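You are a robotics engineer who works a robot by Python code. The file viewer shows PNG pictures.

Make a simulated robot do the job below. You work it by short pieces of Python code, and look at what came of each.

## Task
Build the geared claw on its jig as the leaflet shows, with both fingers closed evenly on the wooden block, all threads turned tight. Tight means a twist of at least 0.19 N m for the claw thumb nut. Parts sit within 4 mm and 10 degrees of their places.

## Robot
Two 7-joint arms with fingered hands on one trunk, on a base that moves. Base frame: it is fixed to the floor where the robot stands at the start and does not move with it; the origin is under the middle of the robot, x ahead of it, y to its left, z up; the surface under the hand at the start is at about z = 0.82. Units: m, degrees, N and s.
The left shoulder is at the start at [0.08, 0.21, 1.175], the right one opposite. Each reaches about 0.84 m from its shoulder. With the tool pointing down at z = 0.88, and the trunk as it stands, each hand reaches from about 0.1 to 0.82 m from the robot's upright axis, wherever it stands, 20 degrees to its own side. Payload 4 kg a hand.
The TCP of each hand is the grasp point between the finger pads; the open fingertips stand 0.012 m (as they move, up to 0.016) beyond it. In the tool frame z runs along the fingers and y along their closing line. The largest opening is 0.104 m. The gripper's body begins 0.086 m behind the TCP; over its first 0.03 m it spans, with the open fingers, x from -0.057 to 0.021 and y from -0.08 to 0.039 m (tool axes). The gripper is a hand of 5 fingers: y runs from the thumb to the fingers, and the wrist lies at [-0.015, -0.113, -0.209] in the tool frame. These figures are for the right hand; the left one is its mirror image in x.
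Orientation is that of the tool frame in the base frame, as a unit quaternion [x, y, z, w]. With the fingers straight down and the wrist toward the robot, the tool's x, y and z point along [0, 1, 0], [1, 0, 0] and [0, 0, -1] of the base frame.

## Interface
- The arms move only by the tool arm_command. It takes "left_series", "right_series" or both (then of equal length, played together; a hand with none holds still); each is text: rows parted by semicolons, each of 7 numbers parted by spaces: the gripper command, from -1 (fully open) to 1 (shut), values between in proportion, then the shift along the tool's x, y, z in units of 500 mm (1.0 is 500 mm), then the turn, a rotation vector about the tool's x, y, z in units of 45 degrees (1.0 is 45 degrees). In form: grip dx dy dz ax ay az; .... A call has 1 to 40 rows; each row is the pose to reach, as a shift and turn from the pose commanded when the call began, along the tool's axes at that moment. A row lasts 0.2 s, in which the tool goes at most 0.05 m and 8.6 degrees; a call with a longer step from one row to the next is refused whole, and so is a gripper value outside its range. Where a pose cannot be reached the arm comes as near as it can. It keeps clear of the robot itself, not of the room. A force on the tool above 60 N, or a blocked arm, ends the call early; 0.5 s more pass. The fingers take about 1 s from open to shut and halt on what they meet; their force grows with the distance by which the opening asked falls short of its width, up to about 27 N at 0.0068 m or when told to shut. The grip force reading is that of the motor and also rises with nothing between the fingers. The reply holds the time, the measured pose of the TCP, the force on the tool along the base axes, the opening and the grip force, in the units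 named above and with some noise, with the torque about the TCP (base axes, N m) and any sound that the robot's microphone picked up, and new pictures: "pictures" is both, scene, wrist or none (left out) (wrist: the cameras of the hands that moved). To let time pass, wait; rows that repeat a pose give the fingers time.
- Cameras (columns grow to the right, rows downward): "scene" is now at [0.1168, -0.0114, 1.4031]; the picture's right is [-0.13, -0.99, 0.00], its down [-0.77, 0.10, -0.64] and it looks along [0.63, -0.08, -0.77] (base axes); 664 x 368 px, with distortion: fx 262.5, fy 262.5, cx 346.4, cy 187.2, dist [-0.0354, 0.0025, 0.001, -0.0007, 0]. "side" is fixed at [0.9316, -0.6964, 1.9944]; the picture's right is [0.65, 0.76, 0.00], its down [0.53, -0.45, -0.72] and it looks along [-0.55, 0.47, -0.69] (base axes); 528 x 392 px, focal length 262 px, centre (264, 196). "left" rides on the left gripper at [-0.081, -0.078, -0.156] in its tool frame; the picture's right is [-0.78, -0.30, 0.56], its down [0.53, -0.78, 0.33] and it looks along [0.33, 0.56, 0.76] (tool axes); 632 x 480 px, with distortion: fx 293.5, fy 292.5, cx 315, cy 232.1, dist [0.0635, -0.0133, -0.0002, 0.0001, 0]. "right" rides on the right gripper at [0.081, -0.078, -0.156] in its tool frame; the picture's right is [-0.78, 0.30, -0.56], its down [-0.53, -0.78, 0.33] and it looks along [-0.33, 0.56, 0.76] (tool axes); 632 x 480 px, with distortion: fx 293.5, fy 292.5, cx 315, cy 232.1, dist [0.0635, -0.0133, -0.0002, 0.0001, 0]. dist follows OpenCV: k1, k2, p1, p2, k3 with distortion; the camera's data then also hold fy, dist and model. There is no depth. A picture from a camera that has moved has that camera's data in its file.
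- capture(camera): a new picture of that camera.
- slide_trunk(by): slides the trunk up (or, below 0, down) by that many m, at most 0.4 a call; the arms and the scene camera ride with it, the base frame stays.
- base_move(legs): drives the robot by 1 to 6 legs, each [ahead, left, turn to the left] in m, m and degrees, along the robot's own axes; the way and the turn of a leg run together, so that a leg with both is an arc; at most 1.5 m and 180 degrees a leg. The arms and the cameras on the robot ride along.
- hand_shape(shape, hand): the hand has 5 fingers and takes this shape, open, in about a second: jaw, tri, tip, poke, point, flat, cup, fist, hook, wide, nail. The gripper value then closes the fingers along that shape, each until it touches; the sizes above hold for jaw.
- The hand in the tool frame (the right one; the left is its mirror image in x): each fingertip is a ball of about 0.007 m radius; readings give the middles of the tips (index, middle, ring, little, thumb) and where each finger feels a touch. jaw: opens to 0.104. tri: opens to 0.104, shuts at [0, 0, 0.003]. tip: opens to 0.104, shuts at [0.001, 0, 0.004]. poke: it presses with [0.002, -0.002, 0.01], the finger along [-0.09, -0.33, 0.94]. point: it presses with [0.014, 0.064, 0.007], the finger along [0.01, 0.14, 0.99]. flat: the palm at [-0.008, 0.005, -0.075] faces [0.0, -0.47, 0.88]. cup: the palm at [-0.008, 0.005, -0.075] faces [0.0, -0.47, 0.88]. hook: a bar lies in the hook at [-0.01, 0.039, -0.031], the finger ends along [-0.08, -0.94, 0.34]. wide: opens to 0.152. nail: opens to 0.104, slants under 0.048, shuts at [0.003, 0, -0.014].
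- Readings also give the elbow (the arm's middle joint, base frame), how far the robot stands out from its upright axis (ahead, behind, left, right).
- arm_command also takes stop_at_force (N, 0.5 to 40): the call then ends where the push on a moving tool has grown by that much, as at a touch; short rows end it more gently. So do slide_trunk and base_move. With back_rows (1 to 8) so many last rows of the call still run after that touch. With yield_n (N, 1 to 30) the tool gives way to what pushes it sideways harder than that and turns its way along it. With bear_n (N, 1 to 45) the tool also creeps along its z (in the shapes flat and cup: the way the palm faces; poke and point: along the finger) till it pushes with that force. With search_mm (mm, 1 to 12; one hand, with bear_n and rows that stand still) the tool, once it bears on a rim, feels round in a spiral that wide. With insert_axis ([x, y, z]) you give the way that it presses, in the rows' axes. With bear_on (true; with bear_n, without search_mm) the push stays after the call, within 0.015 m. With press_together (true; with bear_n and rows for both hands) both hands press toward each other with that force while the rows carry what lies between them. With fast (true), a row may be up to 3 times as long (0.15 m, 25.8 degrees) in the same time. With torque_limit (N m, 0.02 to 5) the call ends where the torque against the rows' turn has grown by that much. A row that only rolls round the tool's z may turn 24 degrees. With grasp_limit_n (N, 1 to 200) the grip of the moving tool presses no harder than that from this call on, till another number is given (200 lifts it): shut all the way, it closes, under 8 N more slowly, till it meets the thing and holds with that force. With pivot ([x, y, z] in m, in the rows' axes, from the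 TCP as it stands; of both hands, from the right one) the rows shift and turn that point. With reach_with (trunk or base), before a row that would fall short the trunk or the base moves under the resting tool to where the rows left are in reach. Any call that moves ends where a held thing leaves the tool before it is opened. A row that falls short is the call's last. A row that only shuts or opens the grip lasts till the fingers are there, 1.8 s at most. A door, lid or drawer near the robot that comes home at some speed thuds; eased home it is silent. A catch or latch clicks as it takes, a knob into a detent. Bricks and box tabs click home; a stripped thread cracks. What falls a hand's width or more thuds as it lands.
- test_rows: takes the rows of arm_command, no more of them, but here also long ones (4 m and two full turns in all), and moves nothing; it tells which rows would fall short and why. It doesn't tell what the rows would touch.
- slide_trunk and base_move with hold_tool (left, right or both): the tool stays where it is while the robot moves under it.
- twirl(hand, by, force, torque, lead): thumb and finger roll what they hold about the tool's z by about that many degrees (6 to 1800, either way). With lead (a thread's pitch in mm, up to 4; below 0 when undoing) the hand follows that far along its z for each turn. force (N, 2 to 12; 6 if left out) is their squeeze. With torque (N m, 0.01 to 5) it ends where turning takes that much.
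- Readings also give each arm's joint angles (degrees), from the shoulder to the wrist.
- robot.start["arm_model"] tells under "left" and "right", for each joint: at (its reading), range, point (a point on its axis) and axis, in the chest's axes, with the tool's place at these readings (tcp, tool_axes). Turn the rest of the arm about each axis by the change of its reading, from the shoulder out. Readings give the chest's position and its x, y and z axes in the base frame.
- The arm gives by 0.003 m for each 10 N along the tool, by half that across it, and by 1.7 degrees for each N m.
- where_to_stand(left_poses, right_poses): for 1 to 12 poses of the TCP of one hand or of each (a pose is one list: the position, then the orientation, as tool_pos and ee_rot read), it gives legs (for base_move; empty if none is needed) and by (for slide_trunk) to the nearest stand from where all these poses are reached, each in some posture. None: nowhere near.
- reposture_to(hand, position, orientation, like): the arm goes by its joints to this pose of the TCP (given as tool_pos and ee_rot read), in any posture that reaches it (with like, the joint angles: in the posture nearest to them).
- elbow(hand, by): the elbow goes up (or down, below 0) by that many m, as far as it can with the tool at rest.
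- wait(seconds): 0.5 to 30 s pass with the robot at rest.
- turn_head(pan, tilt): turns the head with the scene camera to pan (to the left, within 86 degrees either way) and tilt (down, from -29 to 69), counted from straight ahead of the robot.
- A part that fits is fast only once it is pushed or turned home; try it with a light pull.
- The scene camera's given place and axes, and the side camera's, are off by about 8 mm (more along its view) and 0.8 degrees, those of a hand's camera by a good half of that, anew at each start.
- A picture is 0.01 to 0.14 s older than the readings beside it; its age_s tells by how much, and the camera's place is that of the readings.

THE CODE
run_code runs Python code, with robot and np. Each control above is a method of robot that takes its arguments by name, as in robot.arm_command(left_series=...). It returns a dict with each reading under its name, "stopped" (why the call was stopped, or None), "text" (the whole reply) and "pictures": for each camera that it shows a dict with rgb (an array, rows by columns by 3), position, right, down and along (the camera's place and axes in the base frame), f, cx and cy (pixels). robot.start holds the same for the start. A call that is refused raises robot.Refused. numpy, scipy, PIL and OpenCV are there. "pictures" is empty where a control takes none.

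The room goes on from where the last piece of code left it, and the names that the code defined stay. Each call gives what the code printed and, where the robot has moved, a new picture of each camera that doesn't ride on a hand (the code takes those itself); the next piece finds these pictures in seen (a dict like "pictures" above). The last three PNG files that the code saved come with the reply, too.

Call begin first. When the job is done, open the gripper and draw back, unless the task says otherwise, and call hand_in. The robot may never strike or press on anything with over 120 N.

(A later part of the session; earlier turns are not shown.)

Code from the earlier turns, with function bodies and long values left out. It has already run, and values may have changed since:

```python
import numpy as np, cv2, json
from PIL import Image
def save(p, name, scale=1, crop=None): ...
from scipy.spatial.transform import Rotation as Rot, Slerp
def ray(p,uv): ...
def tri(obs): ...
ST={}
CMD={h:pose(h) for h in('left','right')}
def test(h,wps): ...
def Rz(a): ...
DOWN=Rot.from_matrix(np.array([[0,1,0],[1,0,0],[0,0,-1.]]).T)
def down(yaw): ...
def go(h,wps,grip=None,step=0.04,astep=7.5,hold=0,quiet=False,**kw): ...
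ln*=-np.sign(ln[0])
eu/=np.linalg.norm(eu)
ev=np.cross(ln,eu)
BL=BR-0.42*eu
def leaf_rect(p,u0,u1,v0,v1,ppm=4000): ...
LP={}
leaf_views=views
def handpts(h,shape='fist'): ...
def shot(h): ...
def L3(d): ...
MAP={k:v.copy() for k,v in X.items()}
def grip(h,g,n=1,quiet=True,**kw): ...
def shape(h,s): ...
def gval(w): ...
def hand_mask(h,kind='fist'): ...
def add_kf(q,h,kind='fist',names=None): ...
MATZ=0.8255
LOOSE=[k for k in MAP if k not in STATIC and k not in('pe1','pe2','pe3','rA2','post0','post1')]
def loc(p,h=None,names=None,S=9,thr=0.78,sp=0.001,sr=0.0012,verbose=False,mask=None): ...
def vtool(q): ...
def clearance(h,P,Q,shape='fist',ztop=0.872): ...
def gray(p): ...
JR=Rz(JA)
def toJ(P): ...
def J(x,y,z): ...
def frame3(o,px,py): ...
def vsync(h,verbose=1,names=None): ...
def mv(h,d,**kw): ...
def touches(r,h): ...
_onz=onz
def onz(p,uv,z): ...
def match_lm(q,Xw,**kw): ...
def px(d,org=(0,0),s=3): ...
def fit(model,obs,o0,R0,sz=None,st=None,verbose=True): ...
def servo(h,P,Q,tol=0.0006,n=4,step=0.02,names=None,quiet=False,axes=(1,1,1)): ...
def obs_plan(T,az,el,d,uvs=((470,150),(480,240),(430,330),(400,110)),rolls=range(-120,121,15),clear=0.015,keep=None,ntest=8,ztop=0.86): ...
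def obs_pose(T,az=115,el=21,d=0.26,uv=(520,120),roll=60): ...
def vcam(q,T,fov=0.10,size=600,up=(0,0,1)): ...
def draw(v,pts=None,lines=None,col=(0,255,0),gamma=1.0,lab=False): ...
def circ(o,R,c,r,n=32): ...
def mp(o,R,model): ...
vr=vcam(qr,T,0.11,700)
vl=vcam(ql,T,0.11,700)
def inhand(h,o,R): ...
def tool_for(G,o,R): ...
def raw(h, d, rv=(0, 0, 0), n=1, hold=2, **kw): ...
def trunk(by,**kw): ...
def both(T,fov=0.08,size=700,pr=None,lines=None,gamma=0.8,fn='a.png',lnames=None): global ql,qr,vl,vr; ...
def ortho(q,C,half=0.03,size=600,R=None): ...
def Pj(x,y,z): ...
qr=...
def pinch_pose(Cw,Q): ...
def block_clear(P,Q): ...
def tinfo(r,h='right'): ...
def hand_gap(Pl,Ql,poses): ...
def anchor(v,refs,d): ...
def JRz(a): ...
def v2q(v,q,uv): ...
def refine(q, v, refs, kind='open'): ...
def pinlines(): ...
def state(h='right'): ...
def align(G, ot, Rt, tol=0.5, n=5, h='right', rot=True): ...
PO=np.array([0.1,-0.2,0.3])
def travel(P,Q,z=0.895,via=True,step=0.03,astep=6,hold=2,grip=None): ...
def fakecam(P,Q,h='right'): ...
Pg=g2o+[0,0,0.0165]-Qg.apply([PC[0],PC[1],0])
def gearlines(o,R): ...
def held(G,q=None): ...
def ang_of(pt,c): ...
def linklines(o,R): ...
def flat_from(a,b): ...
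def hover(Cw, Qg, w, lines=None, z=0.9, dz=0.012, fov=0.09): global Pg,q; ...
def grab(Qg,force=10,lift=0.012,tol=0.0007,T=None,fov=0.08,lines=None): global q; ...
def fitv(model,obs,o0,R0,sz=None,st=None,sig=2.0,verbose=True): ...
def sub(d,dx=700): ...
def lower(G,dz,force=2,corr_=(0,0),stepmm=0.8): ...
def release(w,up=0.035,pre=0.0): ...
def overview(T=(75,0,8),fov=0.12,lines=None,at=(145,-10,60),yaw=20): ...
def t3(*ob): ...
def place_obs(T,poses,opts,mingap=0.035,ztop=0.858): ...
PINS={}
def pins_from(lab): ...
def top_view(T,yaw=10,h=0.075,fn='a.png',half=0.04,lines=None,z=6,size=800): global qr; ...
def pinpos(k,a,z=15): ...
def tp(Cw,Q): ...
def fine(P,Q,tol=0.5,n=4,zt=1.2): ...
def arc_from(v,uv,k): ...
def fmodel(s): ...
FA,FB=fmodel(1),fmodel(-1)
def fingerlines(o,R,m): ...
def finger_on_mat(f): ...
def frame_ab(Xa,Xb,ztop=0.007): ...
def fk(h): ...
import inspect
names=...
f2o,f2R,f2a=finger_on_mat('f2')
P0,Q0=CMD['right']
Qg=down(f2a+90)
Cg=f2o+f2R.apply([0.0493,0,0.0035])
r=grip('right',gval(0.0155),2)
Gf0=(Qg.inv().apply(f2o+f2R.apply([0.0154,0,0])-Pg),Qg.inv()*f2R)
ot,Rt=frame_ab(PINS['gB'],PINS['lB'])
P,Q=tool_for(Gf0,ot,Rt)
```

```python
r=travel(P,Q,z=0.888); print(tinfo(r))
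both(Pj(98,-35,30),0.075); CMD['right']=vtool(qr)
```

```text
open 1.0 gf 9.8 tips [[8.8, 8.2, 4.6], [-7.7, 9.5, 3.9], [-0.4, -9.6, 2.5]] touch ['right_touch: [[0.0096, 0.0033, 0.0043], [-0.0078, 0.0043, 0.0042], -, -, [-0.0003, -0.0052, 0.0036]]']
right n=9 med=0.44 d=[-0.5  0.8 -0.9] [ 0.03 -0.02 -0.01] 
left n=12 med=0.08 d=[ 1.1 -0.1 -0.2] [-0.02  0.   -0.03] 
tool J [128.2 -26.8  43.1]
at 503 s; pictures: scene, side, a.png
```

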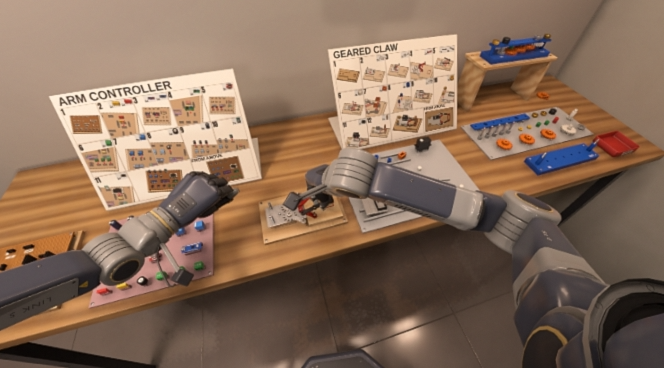

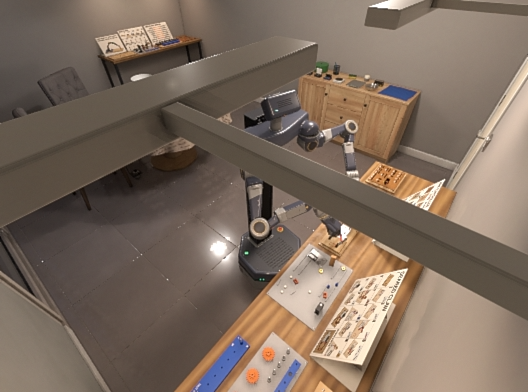

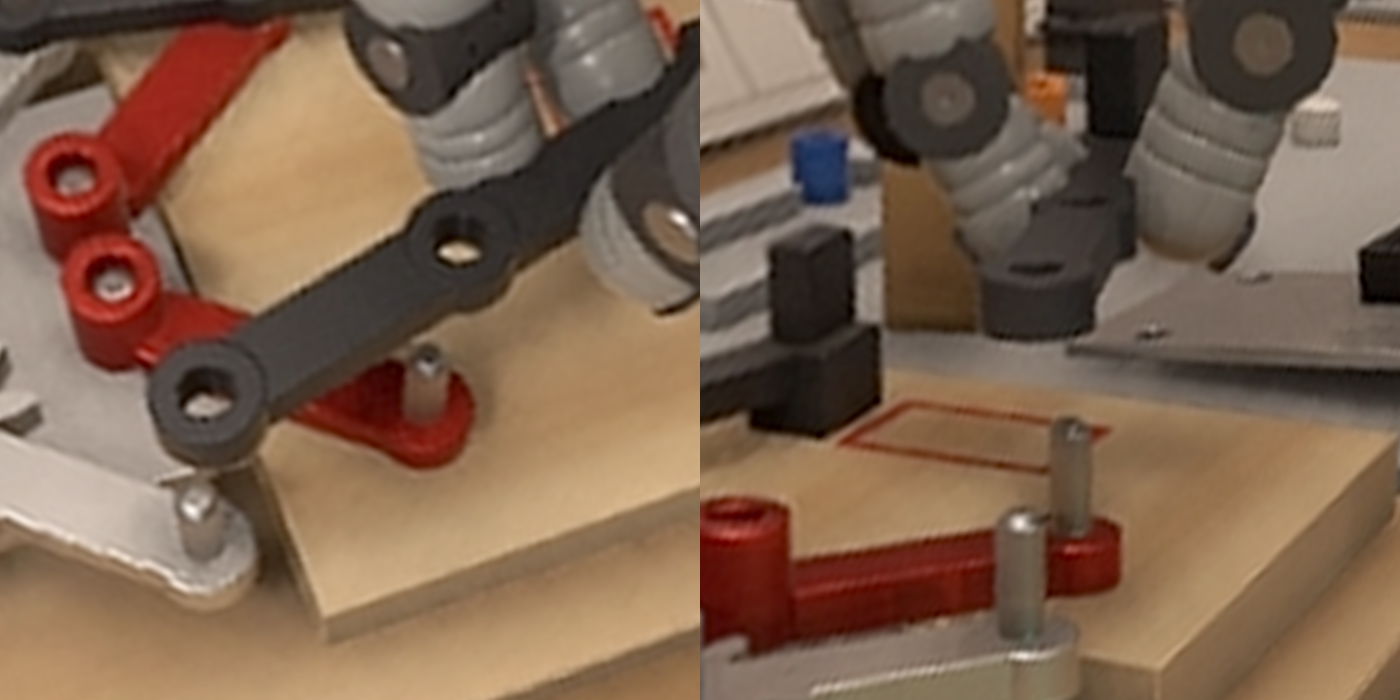

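```python
pins_from({'gB':((197,497),(1020,517)),'lB':((428,354),(1072,426))})
Xa,e1=tri([(vr,(206,393)),(vl,(337,267))]); Xb,e2=tri([(vr,(459,235)),(vl,(383,201))])
print(toJ(Xa)-PO,e1,toJ(Xb)-PO,e2,np.linalg.norm(Xa-Xb))
o,R=frame_ab(Xa,Xb); print((JR.inv()*R).as_euler('ZYX',degrees=True))
G=inhand('right',o,R)
L=fingerlines(o-R.apply([0.0154,0,0]),R,FB)
save(np.hstack([draw(vr,None,L,gamma=0.6),draw(vl,None,L,gamma=0.6)]),'a.png')
```

```text
gB (array([ 78.1, -40.5,  18.3]), -40.2, 39.5) 0.7
lB (array([108.4, -32.9,  18.3]), -39.3, 39.3) 1.7
A spacing 30.41
B spacing 31.23
[ 80.5877 -41.4516  43.6249] [array([-0.5, -0.8]), array([0.9, 0.4])] [110.4999 -33.3666  43.7115] [array([0.3, 0.4]), array([-0.4, -0.2])] 0.030985696992115078
[15.1251 -0.1602  0.    ]
at 503 s; pictures: a.png
```

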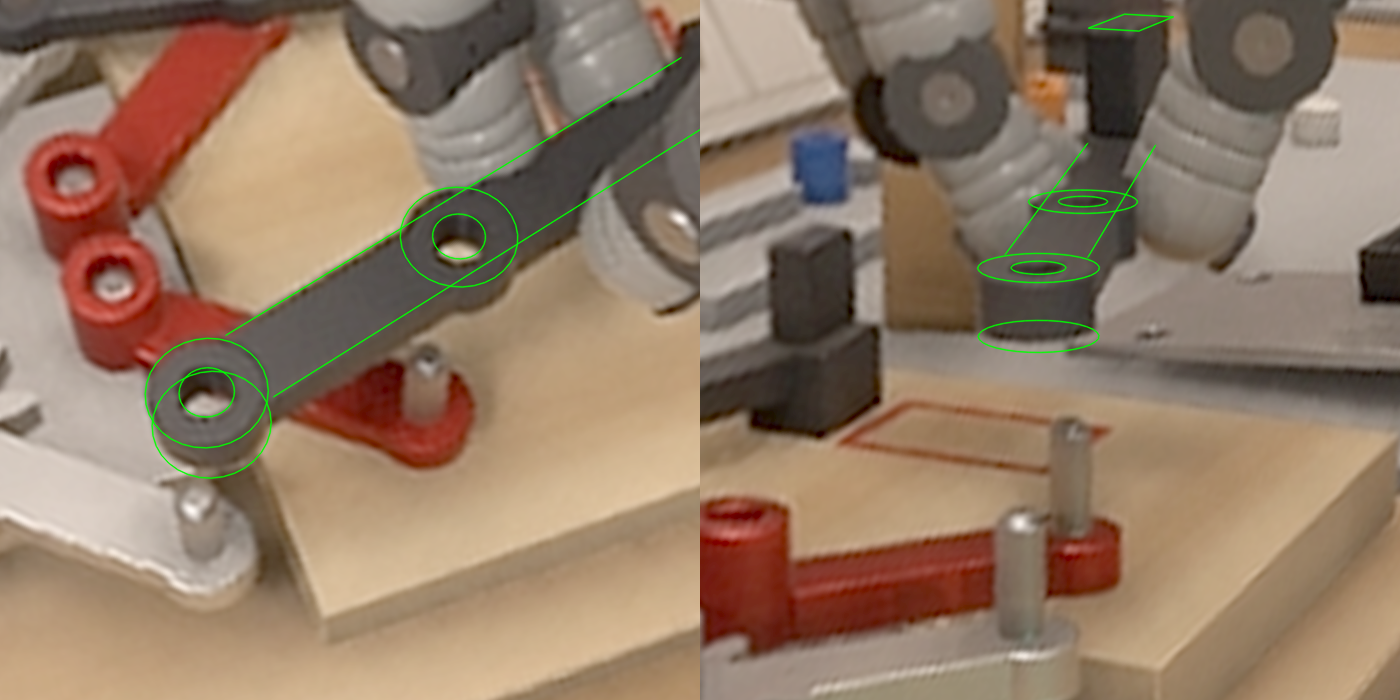

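```python
ot,Rt=frame_ab(PINS['gB'],PINS['lB']); Rt=Rz(Rt.as_euler('ZYX',degrees=True)[0]); ot=ot.copy(); ot[2]=Pj(0,0,20.8)[2]
q,e=align(G,ot,Rt,tol=0.45,n=6)
both(Pj(95,-36,22),0.06)
o,R=held(G); L=[circ(o,R,(s,0,7),r_) for s in(-15.4,15.4) for r_ in (2.7,6)]+[circ(PINS[k],JR,(0,0,0),1.5) for k in('gB','lB')]
save(np.hstack([draw(vr,None,L,gamma=0.6),draw(vl,None,L,gamma=0.6)]),'a.png'); print(tinfo(ST))
```

```text
align [ 2.3 -0.7 15.9] [ 0.  -0.2  1. ] 9
  align [-1.  -0.4  1.4] [-0.1 -0.3  0.5] 10
  align [-0.9 -0.7  0.2] [-0.1 -0.3  0.5] 10
  align [-0.9 -0.7  0.2] [-0.1 -0.3  0.5] 10
  align [ 0.8  0.8 -0.5] [-0.1 -0.3  0.5] 10
  align [-0.3 -0.4  0.2] [-0.1 -0.2  0.5] 10
  align [-0.3 -0.2  0.3] [-0.  -0.2  0.5] 10
right n=10 med=0.28 d=[0.2 0.2 0.1] [-0.   -0.04 -0.03] 
left n=11 med=0.21 d=[-1.6  0.2  1.4] [0.06 0.09 0.09] 
tool J [125.7 -26.4  27.5]
open 0.4 gf 9.7 tips [[8.8, 8.2, 4.6], [-7.7, 9.5, 3.9], [-0.1, -10.4, 3.6]] touch ['right_touch: [[0.0092, 0.0036, 0.0055], [-0.0088, 0.0042, 0.0036], -, -, [-0.0005, -0.0042, 0.0039]]']
at 508 s; pictures: scene, side, a.png
```

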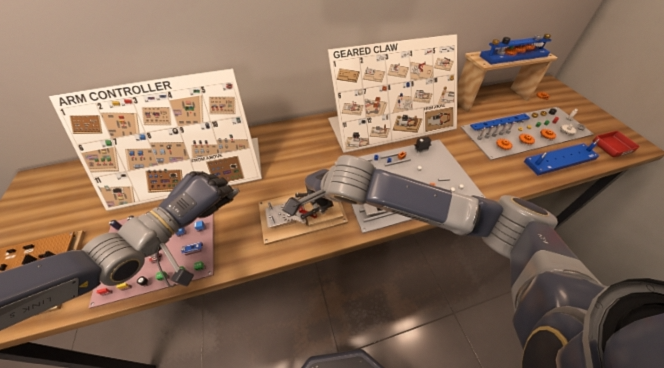

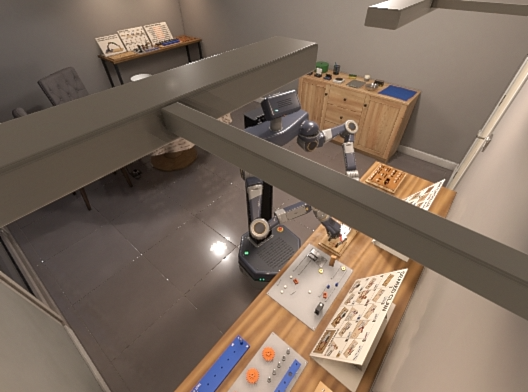

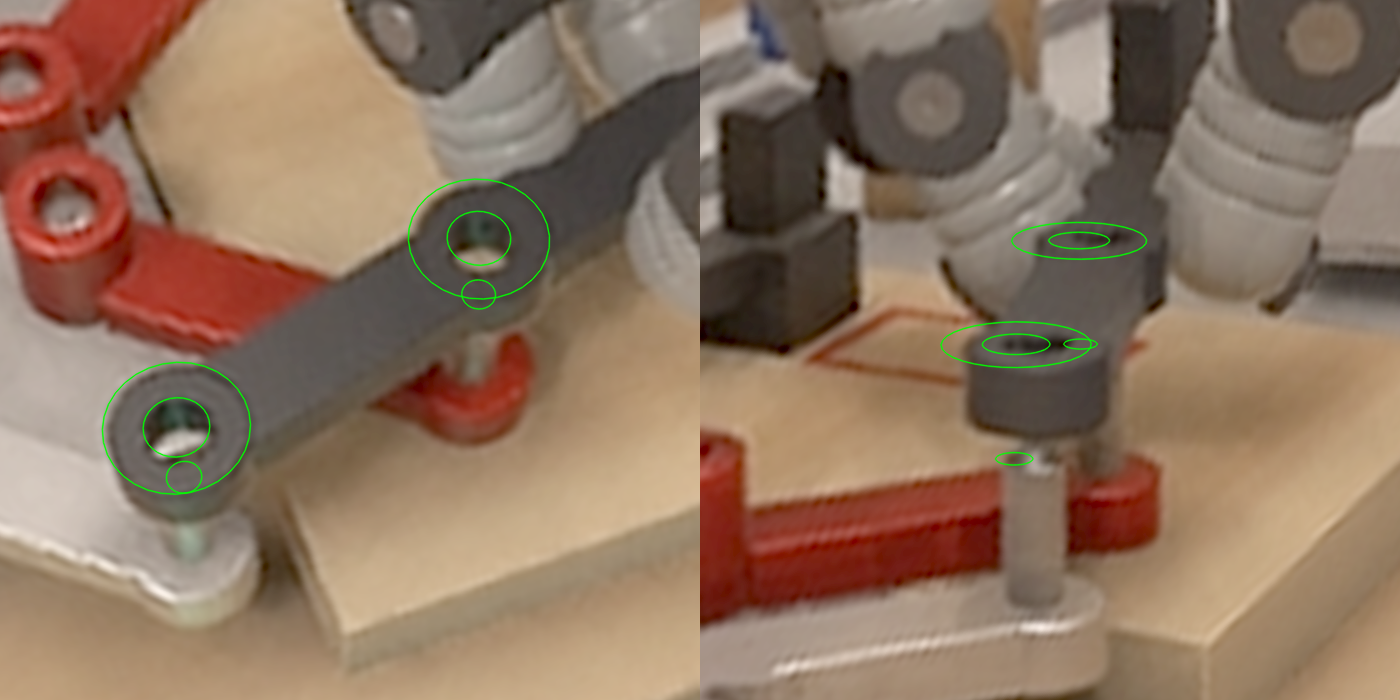

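```python
r,t=lower(G,15.8)
both(Pj(95,-36,12),0.07)
```

```text
free F(jig) [ 0.8 -0.4  0.4] part at [ 93.8 -35.    5. ] open 0.7 gf 10.0 tips [[9.6, 7.9, 4.8], [-9.5, 8.8, 3.7], [-0.1, -10.4, 3.6]] touch ['right_touch: [[0.0094, 0.0049, 0.0043], [-0.009, 0.0034, 0.0041], -, -, [-0.0002, -0.005, 0.004]]'] []
right n=10 med=0.47 d=[ 0.5  0.7 -0.5] [ 0.09 -0.01 -0.03] 
left n=13 med=0.07 d=[ 1. -0. -0.] [-0.01  0.01 -0.03] 
tool J [126.5 -24.6  11.4]
at 513 s; pictures: scene, side, a.png
```

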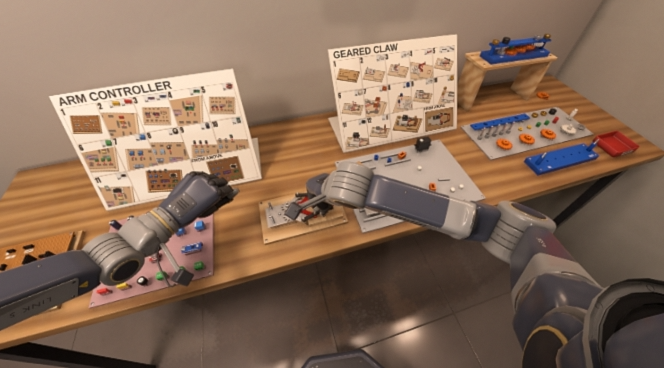

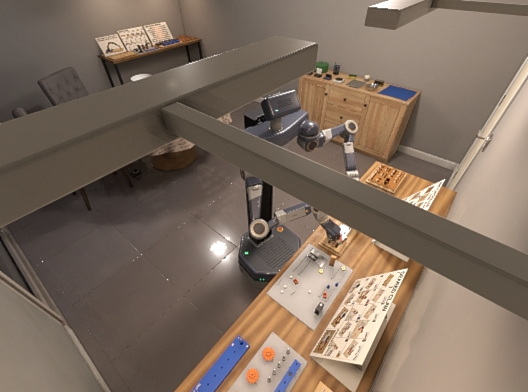

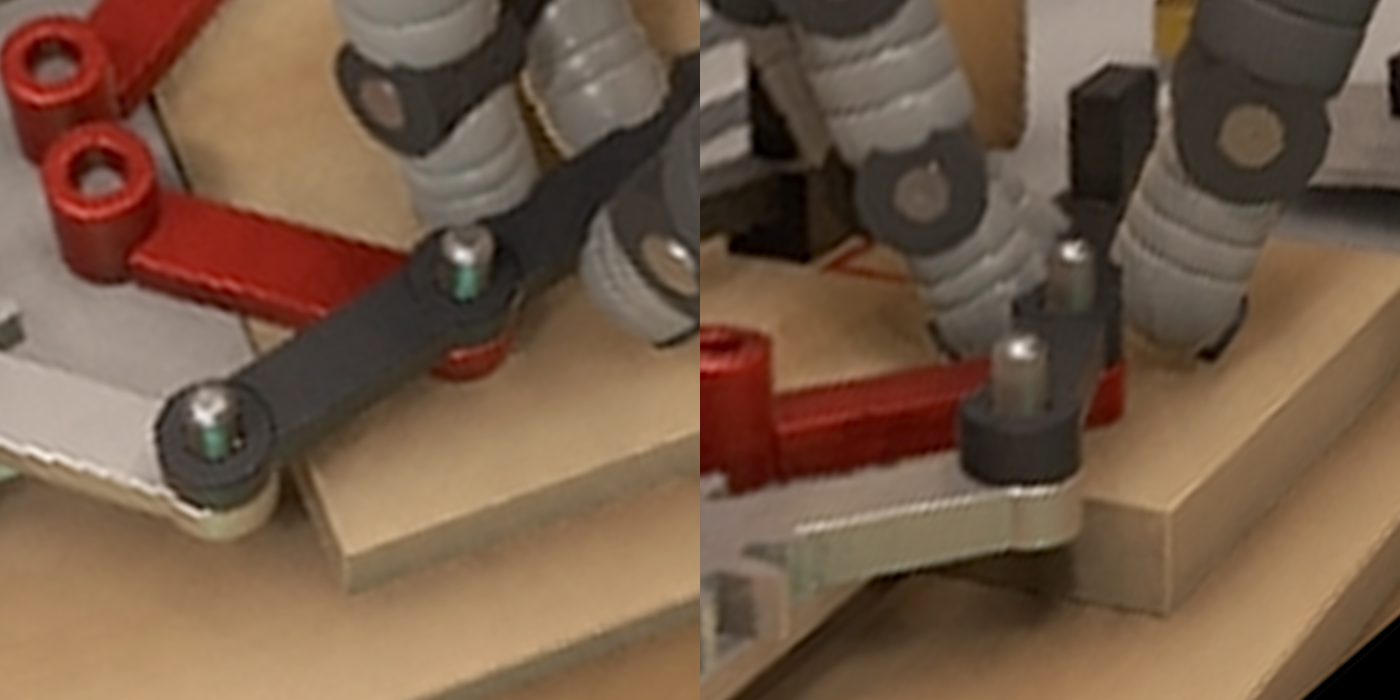

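```python
release(0.02)
overview(T=(100,0,10),fov=0.15,at=(165,-10,70),yaw=13)
```

```text
open 21.9 gf 0.1 tips [[7.9, 18.3, 4.0], [-9.6, 16.2, 3.0], [0.3, -18.8, 3.0]] touch [] [0.25, 0.27, 0.82]
right n=9 med=0.49 d=[ 0.2 -0.3 -0.4] [ 0.01 -0.03  0.02] 
left n=14 med=0.12 d=[ 1.  -0.2 -0.2] [-0.01 -0.   -0.02] 
tool J [164.4  -9.4  69. ]
at 518 s; pictures: scene, side, a.png
```

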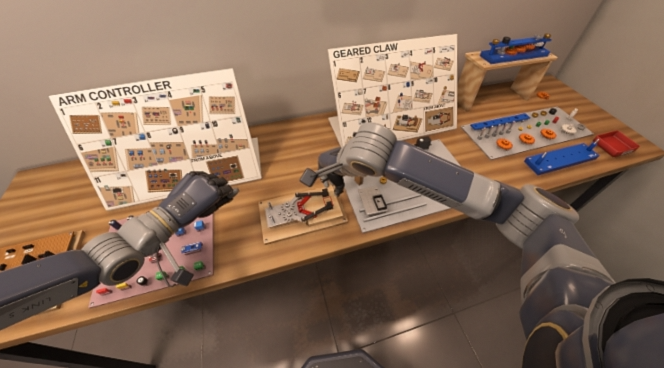

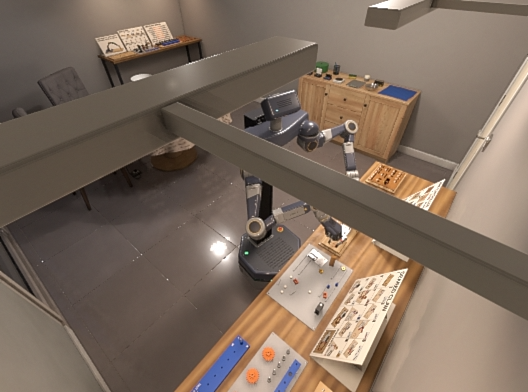

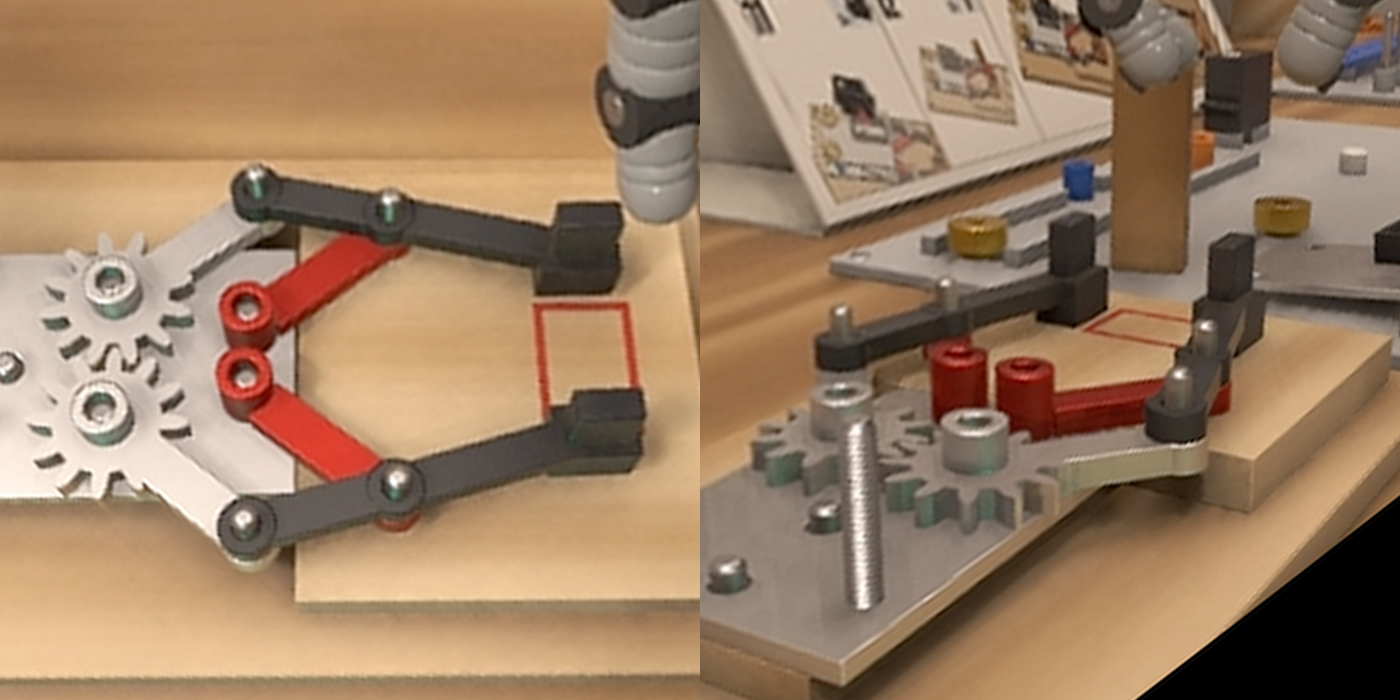

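```python
import os,glob
print(os.getcwd()); 
for f in sorted(glob.glob('*.png'),key=os.path.getmtime): print(f,Image.open(f).size)
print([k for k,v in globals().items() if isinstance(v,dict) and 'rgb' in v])
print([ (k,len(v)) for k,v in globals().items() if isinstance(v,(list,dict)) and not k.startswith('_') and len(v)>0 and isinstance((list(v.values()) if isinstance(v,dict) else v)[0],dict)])
```

```text
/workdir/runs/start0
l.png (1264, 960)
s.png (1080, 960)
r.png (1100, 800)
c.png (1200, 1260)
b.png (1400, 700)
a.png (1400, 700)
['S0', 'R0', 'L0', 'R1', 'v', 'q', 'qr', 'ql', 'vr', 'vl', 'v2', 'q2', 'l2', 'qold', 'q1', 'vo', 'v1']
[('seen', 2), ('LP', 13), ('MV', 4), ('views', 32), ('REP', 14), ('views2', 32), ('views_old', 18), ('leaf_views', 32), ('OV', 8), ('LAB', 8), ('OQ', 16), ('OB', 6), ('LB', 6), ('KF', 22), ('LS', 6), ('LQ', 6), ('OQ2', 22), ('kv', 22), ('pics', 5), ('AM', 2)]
at 518 s; pictures: none, as the robot has not moved
```

```python
print(type(LP), list(LP.keys()) if isinstance(LP,dict) else len(LP))
print(type(leaf_views), [type(x) for x in (leaf_views if isinstance(leaf_views,list) else leaf_views.values())][:2])
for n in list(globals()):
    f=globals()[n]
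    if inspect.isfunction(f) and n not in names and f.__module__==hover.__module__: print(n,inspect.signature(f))
```

```text
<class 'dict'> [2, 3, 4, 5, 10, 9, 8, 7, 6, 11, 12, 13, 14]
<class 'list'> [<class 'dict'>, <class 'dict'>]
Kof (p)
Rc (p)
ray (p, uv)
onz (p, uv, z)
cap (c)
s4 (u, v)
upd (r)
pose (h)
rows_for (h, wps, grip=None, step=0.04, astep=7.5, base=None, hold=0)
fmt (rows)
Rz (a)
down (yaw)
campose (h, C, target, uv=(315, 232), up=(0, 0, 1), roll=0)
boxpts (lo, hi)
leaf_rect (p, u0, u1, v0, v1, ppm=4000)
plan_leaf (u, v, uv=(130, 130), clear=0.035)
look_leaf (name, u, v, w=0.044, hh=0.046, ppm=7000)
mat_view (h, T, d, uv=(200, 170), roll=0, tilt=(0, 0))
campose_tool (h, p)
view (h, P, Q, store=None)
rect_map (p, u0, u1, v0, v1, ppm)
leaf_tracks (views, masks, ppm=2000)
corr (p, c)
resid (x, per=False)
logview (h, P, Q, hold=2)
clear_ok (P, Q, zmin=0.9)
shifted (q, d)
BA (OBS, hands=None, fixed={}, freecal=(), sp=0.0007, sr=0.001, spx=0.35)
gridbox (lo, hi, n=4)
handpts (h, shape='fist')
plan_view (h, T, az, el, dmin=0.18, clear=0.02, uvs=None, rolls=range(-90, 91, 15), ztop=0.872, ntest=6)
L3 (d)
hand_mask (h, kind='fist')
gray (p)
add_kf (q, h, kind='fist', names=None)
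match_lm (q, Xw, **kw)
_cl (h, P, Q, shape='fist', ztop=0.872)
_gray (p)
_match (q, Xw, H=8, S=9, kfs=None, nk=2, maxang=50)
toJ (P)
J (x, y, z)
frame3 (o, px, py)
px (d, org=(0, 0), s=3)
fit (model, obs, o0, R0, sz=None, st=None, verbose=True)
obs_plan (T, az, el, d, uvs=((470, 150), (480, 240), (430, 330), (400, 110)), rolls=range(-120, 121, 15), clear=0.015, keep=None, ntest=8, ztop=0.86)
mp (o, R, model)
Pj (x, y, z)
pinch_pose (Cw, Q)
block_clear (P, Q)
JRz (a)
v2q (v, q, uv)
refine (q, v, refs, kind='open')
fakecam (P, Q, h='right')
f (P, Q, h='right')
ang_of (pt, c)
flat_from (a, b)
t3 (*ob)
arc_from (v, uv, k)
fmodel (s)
at 518 s; pictures: none, as the robot has not moved
```

```python
def panel(n,w=0.046,ppm=6500):
    p=LP[n]; v=ray(p,(130,130))[0]; o=np.array(p['position']); t=((BL-o)@ln)/(v@ln); X=o+v*t
    u,vv=(X-BL)@eu,(X-BL)@ev
    im=leaf_rect(p,u-w,u+w,vv-w,vv+w,ppm); return cv2.resize(im,(600,600))
save(np.vstack([np.hstack([panel(5),panel(6)]),np.hstack([panel(7),panel(8)])]),'a.png')
save(np.vstack([np.hstack([panel(9),panel(10)]),np.hstack([panel(11),panel(12)])]),'b.png')
save(np.hstack([panel(13,0.06),panel(14,0.06)]),'c.png')
```

```text
at 518 s; pictures: a.png, b.png, c.png
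```

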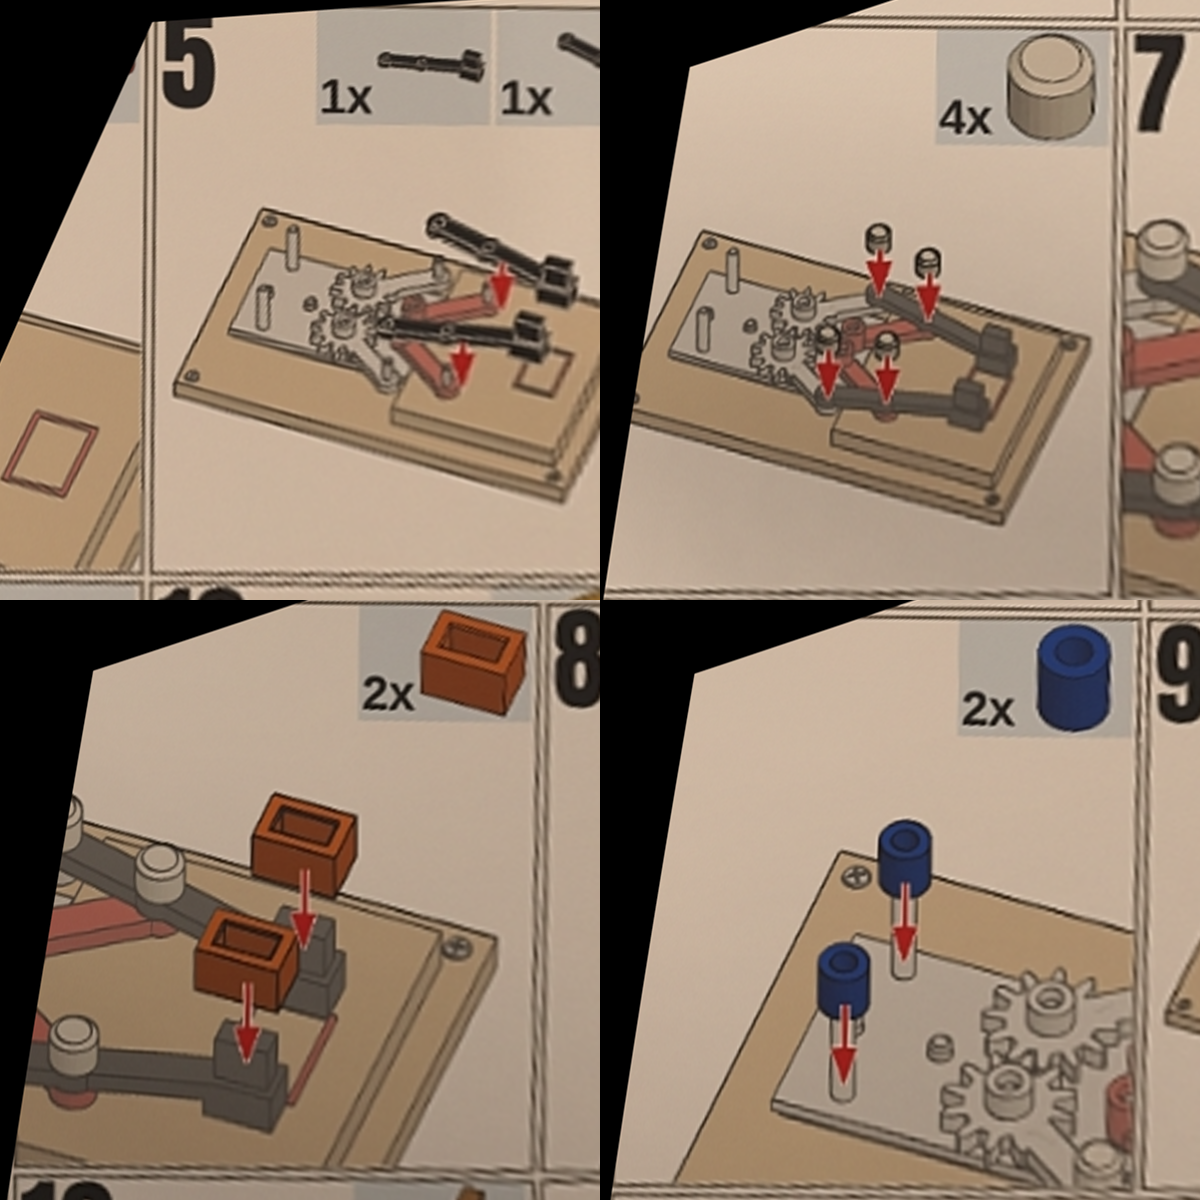

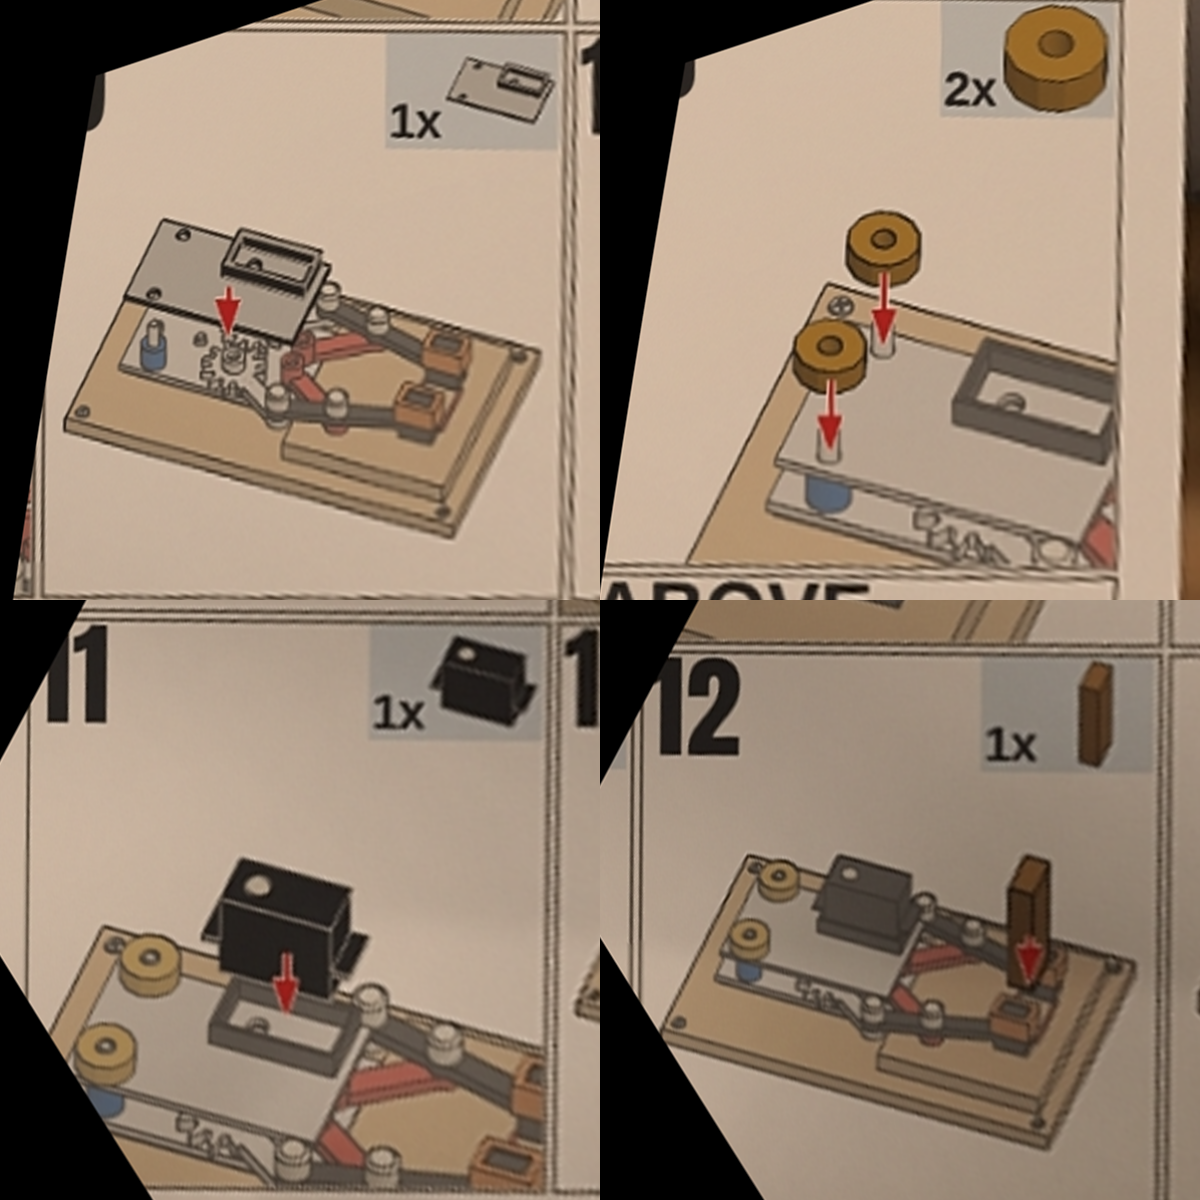

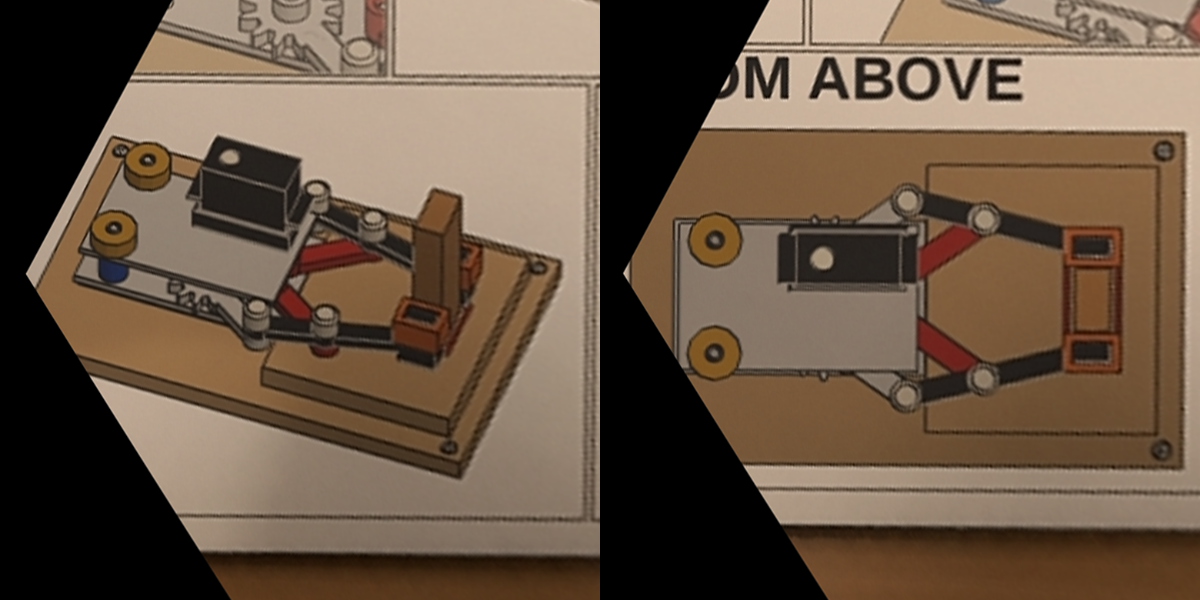

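```python
def cyl(top,r,h,R=None,rt=None):
    R=R or Rot.identity(); top=np.array(top)
    return [circ(top,R,(0,0,0),rt or r),circ(top,R,(0,0,-h),r)]
print({k:MAP[k] for k in('capA','capB','capC','capD')})
LOOSE.remove('capD')
Qg=down(15); CT_=MAP['capD'].copy()
Cw=np.r_[CT_[:2],MATZ+0.0085]-Qg.apply([-0.0011,0.0027,0])
hover(Cw,Qg,0.024,cyl(MAP['capD'],6,10,rt=4.7)+cyl(MAP['capC'],6,10,rt=4.7),dz=0.016,fov=0.07)
```

```text
{'capA': array([ 0.6227, -0.1649,  0.8353]), 'capB': array([ 0.5114, -0.1776,  0.8349]), 'capC': array([ 0.5292, -0.2332,  0.8352]), 'capD': array([ 0.5363, -0.2642,  0.8351])}
right n=27 med=0.41 d=[-0.1 -0.2 -0.4] [ 0.1  -0.02 -0.06] 
  servo [ 2.7 -0.2  0.1] [-0.27  0.21 -0.35] n=26 med=0.34 d=[-0.7 -0.1 -0.6] [0.03 0.02 0.  ]
  servo [-1.4 -0.7  0.1] [ 0.18 -0.25  0.22] n=28 med=0.47 d=[0.6 1.1 0.3] [ 0.   -0.01  0.01]
  servo [-0.6 -0.1  1. ] [-0.08 -0.1  -0.08] n=28 med=0.50 d=[ 0.  -0.1  1.1] [-0.03 -0.04 -0.02]
open 22.6 gf 0.0 tips [[7.7, 19.2, 4.0], [-9.4, 18.9, 3.9], [-0.5, -20.5, 2.6]] touch []
at 525 s; pictures: scene, side, a.png
```

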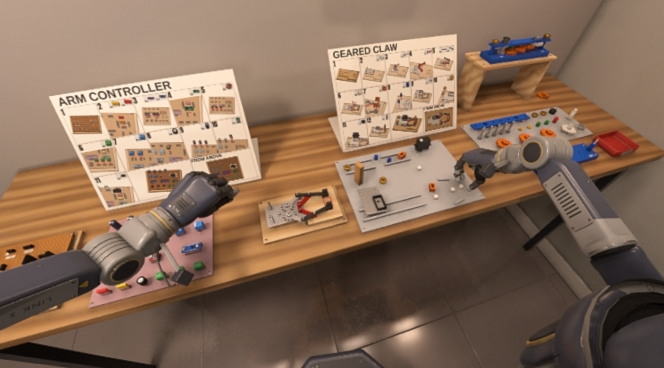

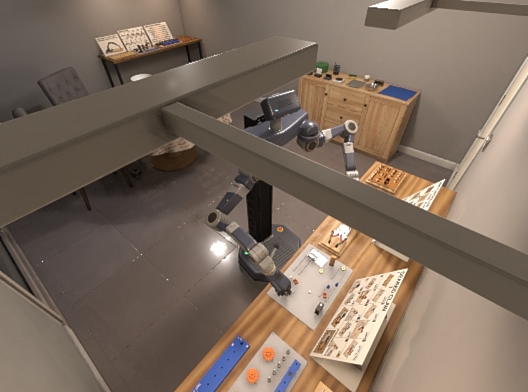

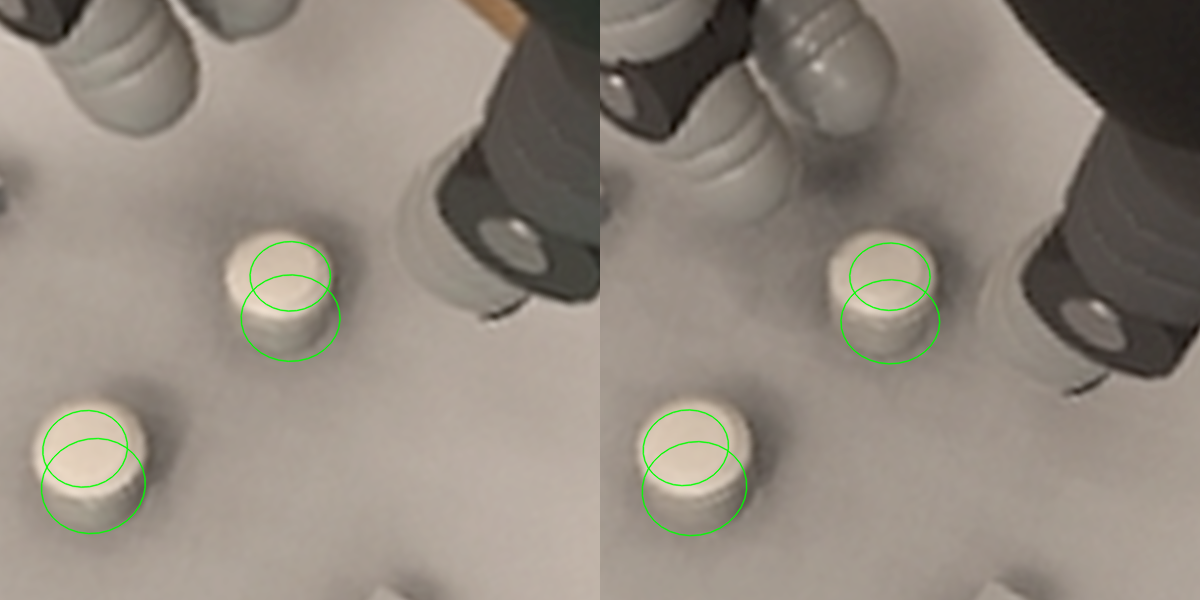

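```python
v=vcam(q,Cw,0.07,600)
X=_onz(v,(282,272),0.8352); print(X,MAP['capD']); Xc=_onz(v,(94,445),0.8352); print(Xc,MAP['capC'])
X=X-(Xc-MAP['capC'])*[0.5,0.5,0]
MAP['capD']=X
Cw=np.r_[X[:2],MATZ+0.0082]-Qg.apply([-0.0011,0.0027,0]); Pg=tp(Cw,Qg)
q=servo('right',Pg+[0,0,0.012],Qg,tol=0.0008,n=2)
grab(Qg,7,lift=0.012,fov=0.06)
```

```text
[ 0.5372 -0.2637  0.8352] [ 0.5363 -0.2642  0.8351]
[ 0.5289 -0.2341  0.8352] [ 0.5292 -0.2332  0.8352]
  servo [-0.1  1.4  0.1] [-0.16 -0.12 -0.12] n=27 med=0.50 d=[-0.9  0.2  0.2] [0.01 0.06 0.03]
  servo [-1.   0.1 -1.3] [ 0.5   0.42 -0.09] n=25 med=0.38 d=[-0.3 -0.3  0.6] [-0.04  0.01  0.03]
off [-1.1 -0.2 -2.2] []
off [-0.3  0.6 -0.8]
open 4.9 gf 7.1 tips [[9.3, 8.2, 3.7], [-8.2, 7.4, 3.9], [0.6, -13.0, 3.1]] touch ['right_touch: [[0.0047, 0.007, 0.0085], [-0.004, 0.0036, 0.0048], -, -, [0.0006, -0.0075, 0.005]]']
open 4.1 gf 7.4 tips [[9.3, 8.2, 3.7], [-8.4, 7.1, 3.4], [-0.4, -11.0, 1.7]] touch ['right_touch: [[0.0045, 0.0044, 0.0034], [-0.0052, 0.0038, 0.0037], -, -, [-0.0002, -0.0056, 0.0038]]'] [0.18, -0.17, 0.4]
at 532 s; pictures: scene, side, a.png
```

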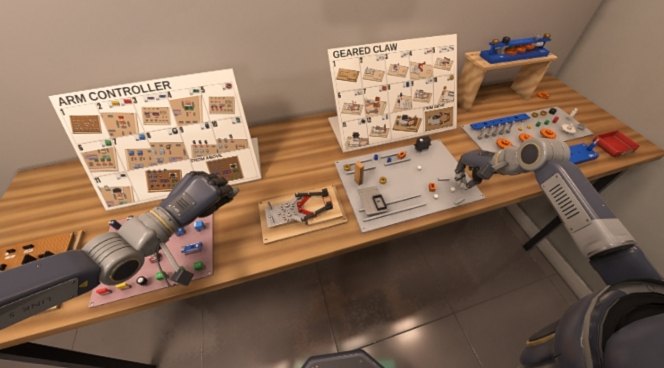

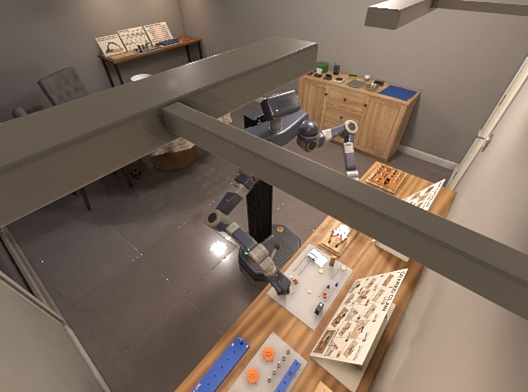

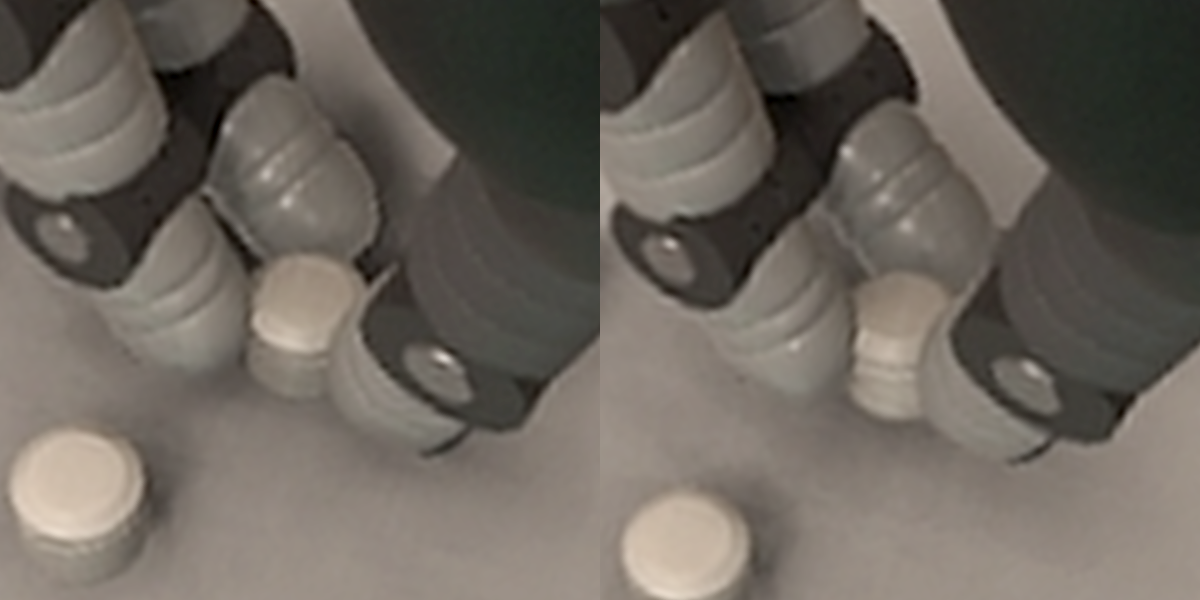

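```python
q=vsync('right'); Pc,Qc=CMD['right']
T=Pc+Qc.apply([0,-0.001,0.006]); v=vcam(q,T,0.035,700)
top=Pc+Qc.apply([0.0002,-0.0005,0.0015])
save(np.hstack([draw(v,gamma=1.0),draw(v,None,cyl(top,6.2,10,rt=4.7),gamma=1.0)]),'a.png'); print(Pc,tinfo(ST))
```

```text
right n=26 med=0.34 d=[ 0.9 -0.5  0.3] [-0.03  0.02  0.06] 
[ 0.5345 -0.2621  0.8482] open 4.1 gf 7.4 tips [[9.3, 8.2, 3.7], [-8.4, 7.1, 3.4], [-0.4, -11.0, 1.7]] touch ['right_touch: [[0.0045, 0.0044, 0.0034], [-0.0052, 0.0038, 0.0037], -, -, [-0.0002, -0.0056, 0.0038]]']
at 532 s; pictures: a.png
```

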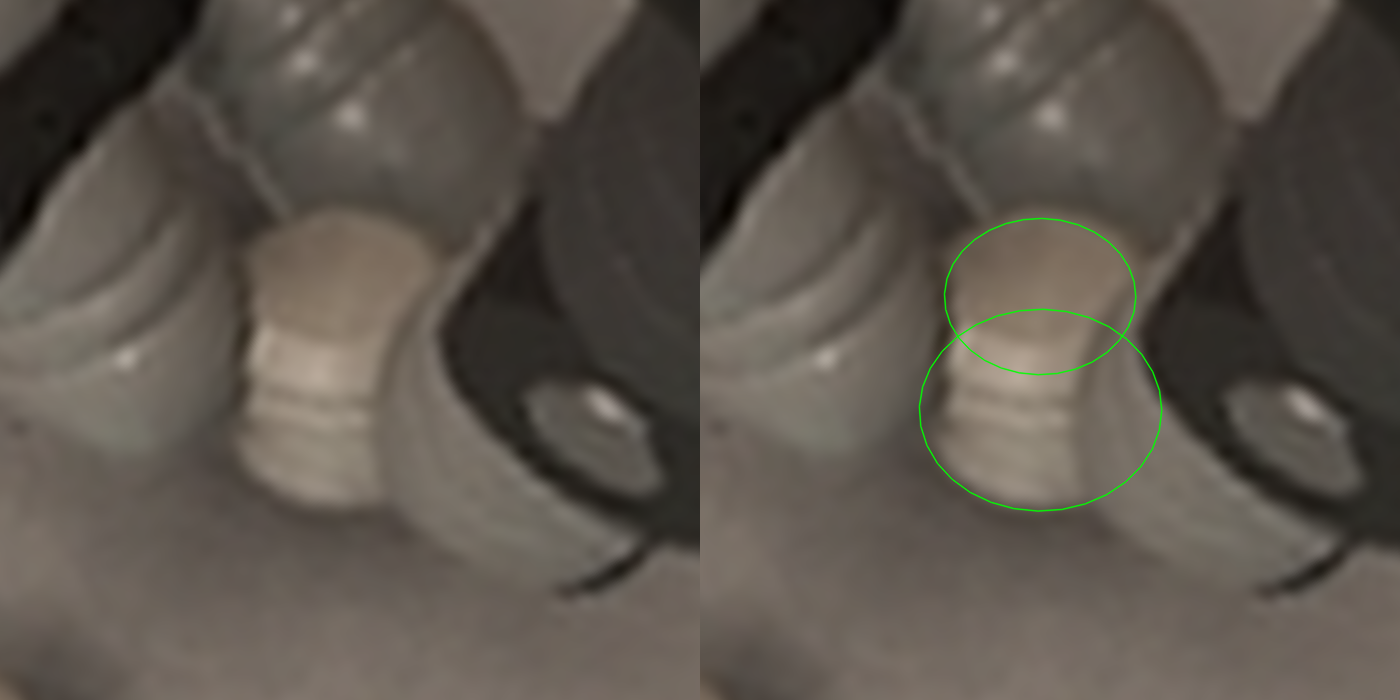

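```python
r=raw('right',np.array([0,0,-0.0135]),n=16,hold=0,stop_at_force=1.5); print(r['stopped'],r['right_force'],tinfo(r))
q=vsync('right'); print(CMD['right'][0])
r=grip('right',gval(0.020),2); print(tinfo(r),r['right_mean force'])
r=raw('right',np.array([0,0,0.003]),n=2,hold=1)
q=vsync('right'); Pc,Qc=CMD['right']; print(Pc)
v=vcam(q,MAP['capD']-[0,0,0.004],0.05,700)
save(np.hstack([draw(v),draw(v,None,cyl(MAP['capD'],6.2,10,rt=4.7))]),'a.png')
```

```text
stopped in row 14 (right hand): the force on the tool changed by as much as was asked; the commanded pose now lies on the row's line, as far along as the tool got [0.6, -0.2, 0.4] open 4.1 gf 6.4 tips [[9.3, 8.2, 3.7], [-8.4, 7.1, 3.4], [-1.0, -10.3, 1.8]] touch ['right_touch: [[0.0039, 0.0051, 0.0041], [-0.0052, 0.0036, 0.0042], -, -, [0.0, -0.0054, 0.0028]]']
right n=23 med=0.40 d=[ 0.7 -0.3 -0.7] [-0.04  0.13  0.02] 
[ 0.5355 -0.2626  0.8384]
open 20.5 gf 0.0 tips [[8.1, 17.5, 3.8], [-7.9, 17.3, 3.7], [-0.6, -18.3, 2.7]] touch [] [0.02, 0.06, 0.12]
right n=26 med=0.48 d=[ 0.2 -2.   1. ] [ 0.07  0.08 -0.02] 
[ 0.5355 -0.2629  0.8412]
at 538 s; pictures: scene, side, a.png
```

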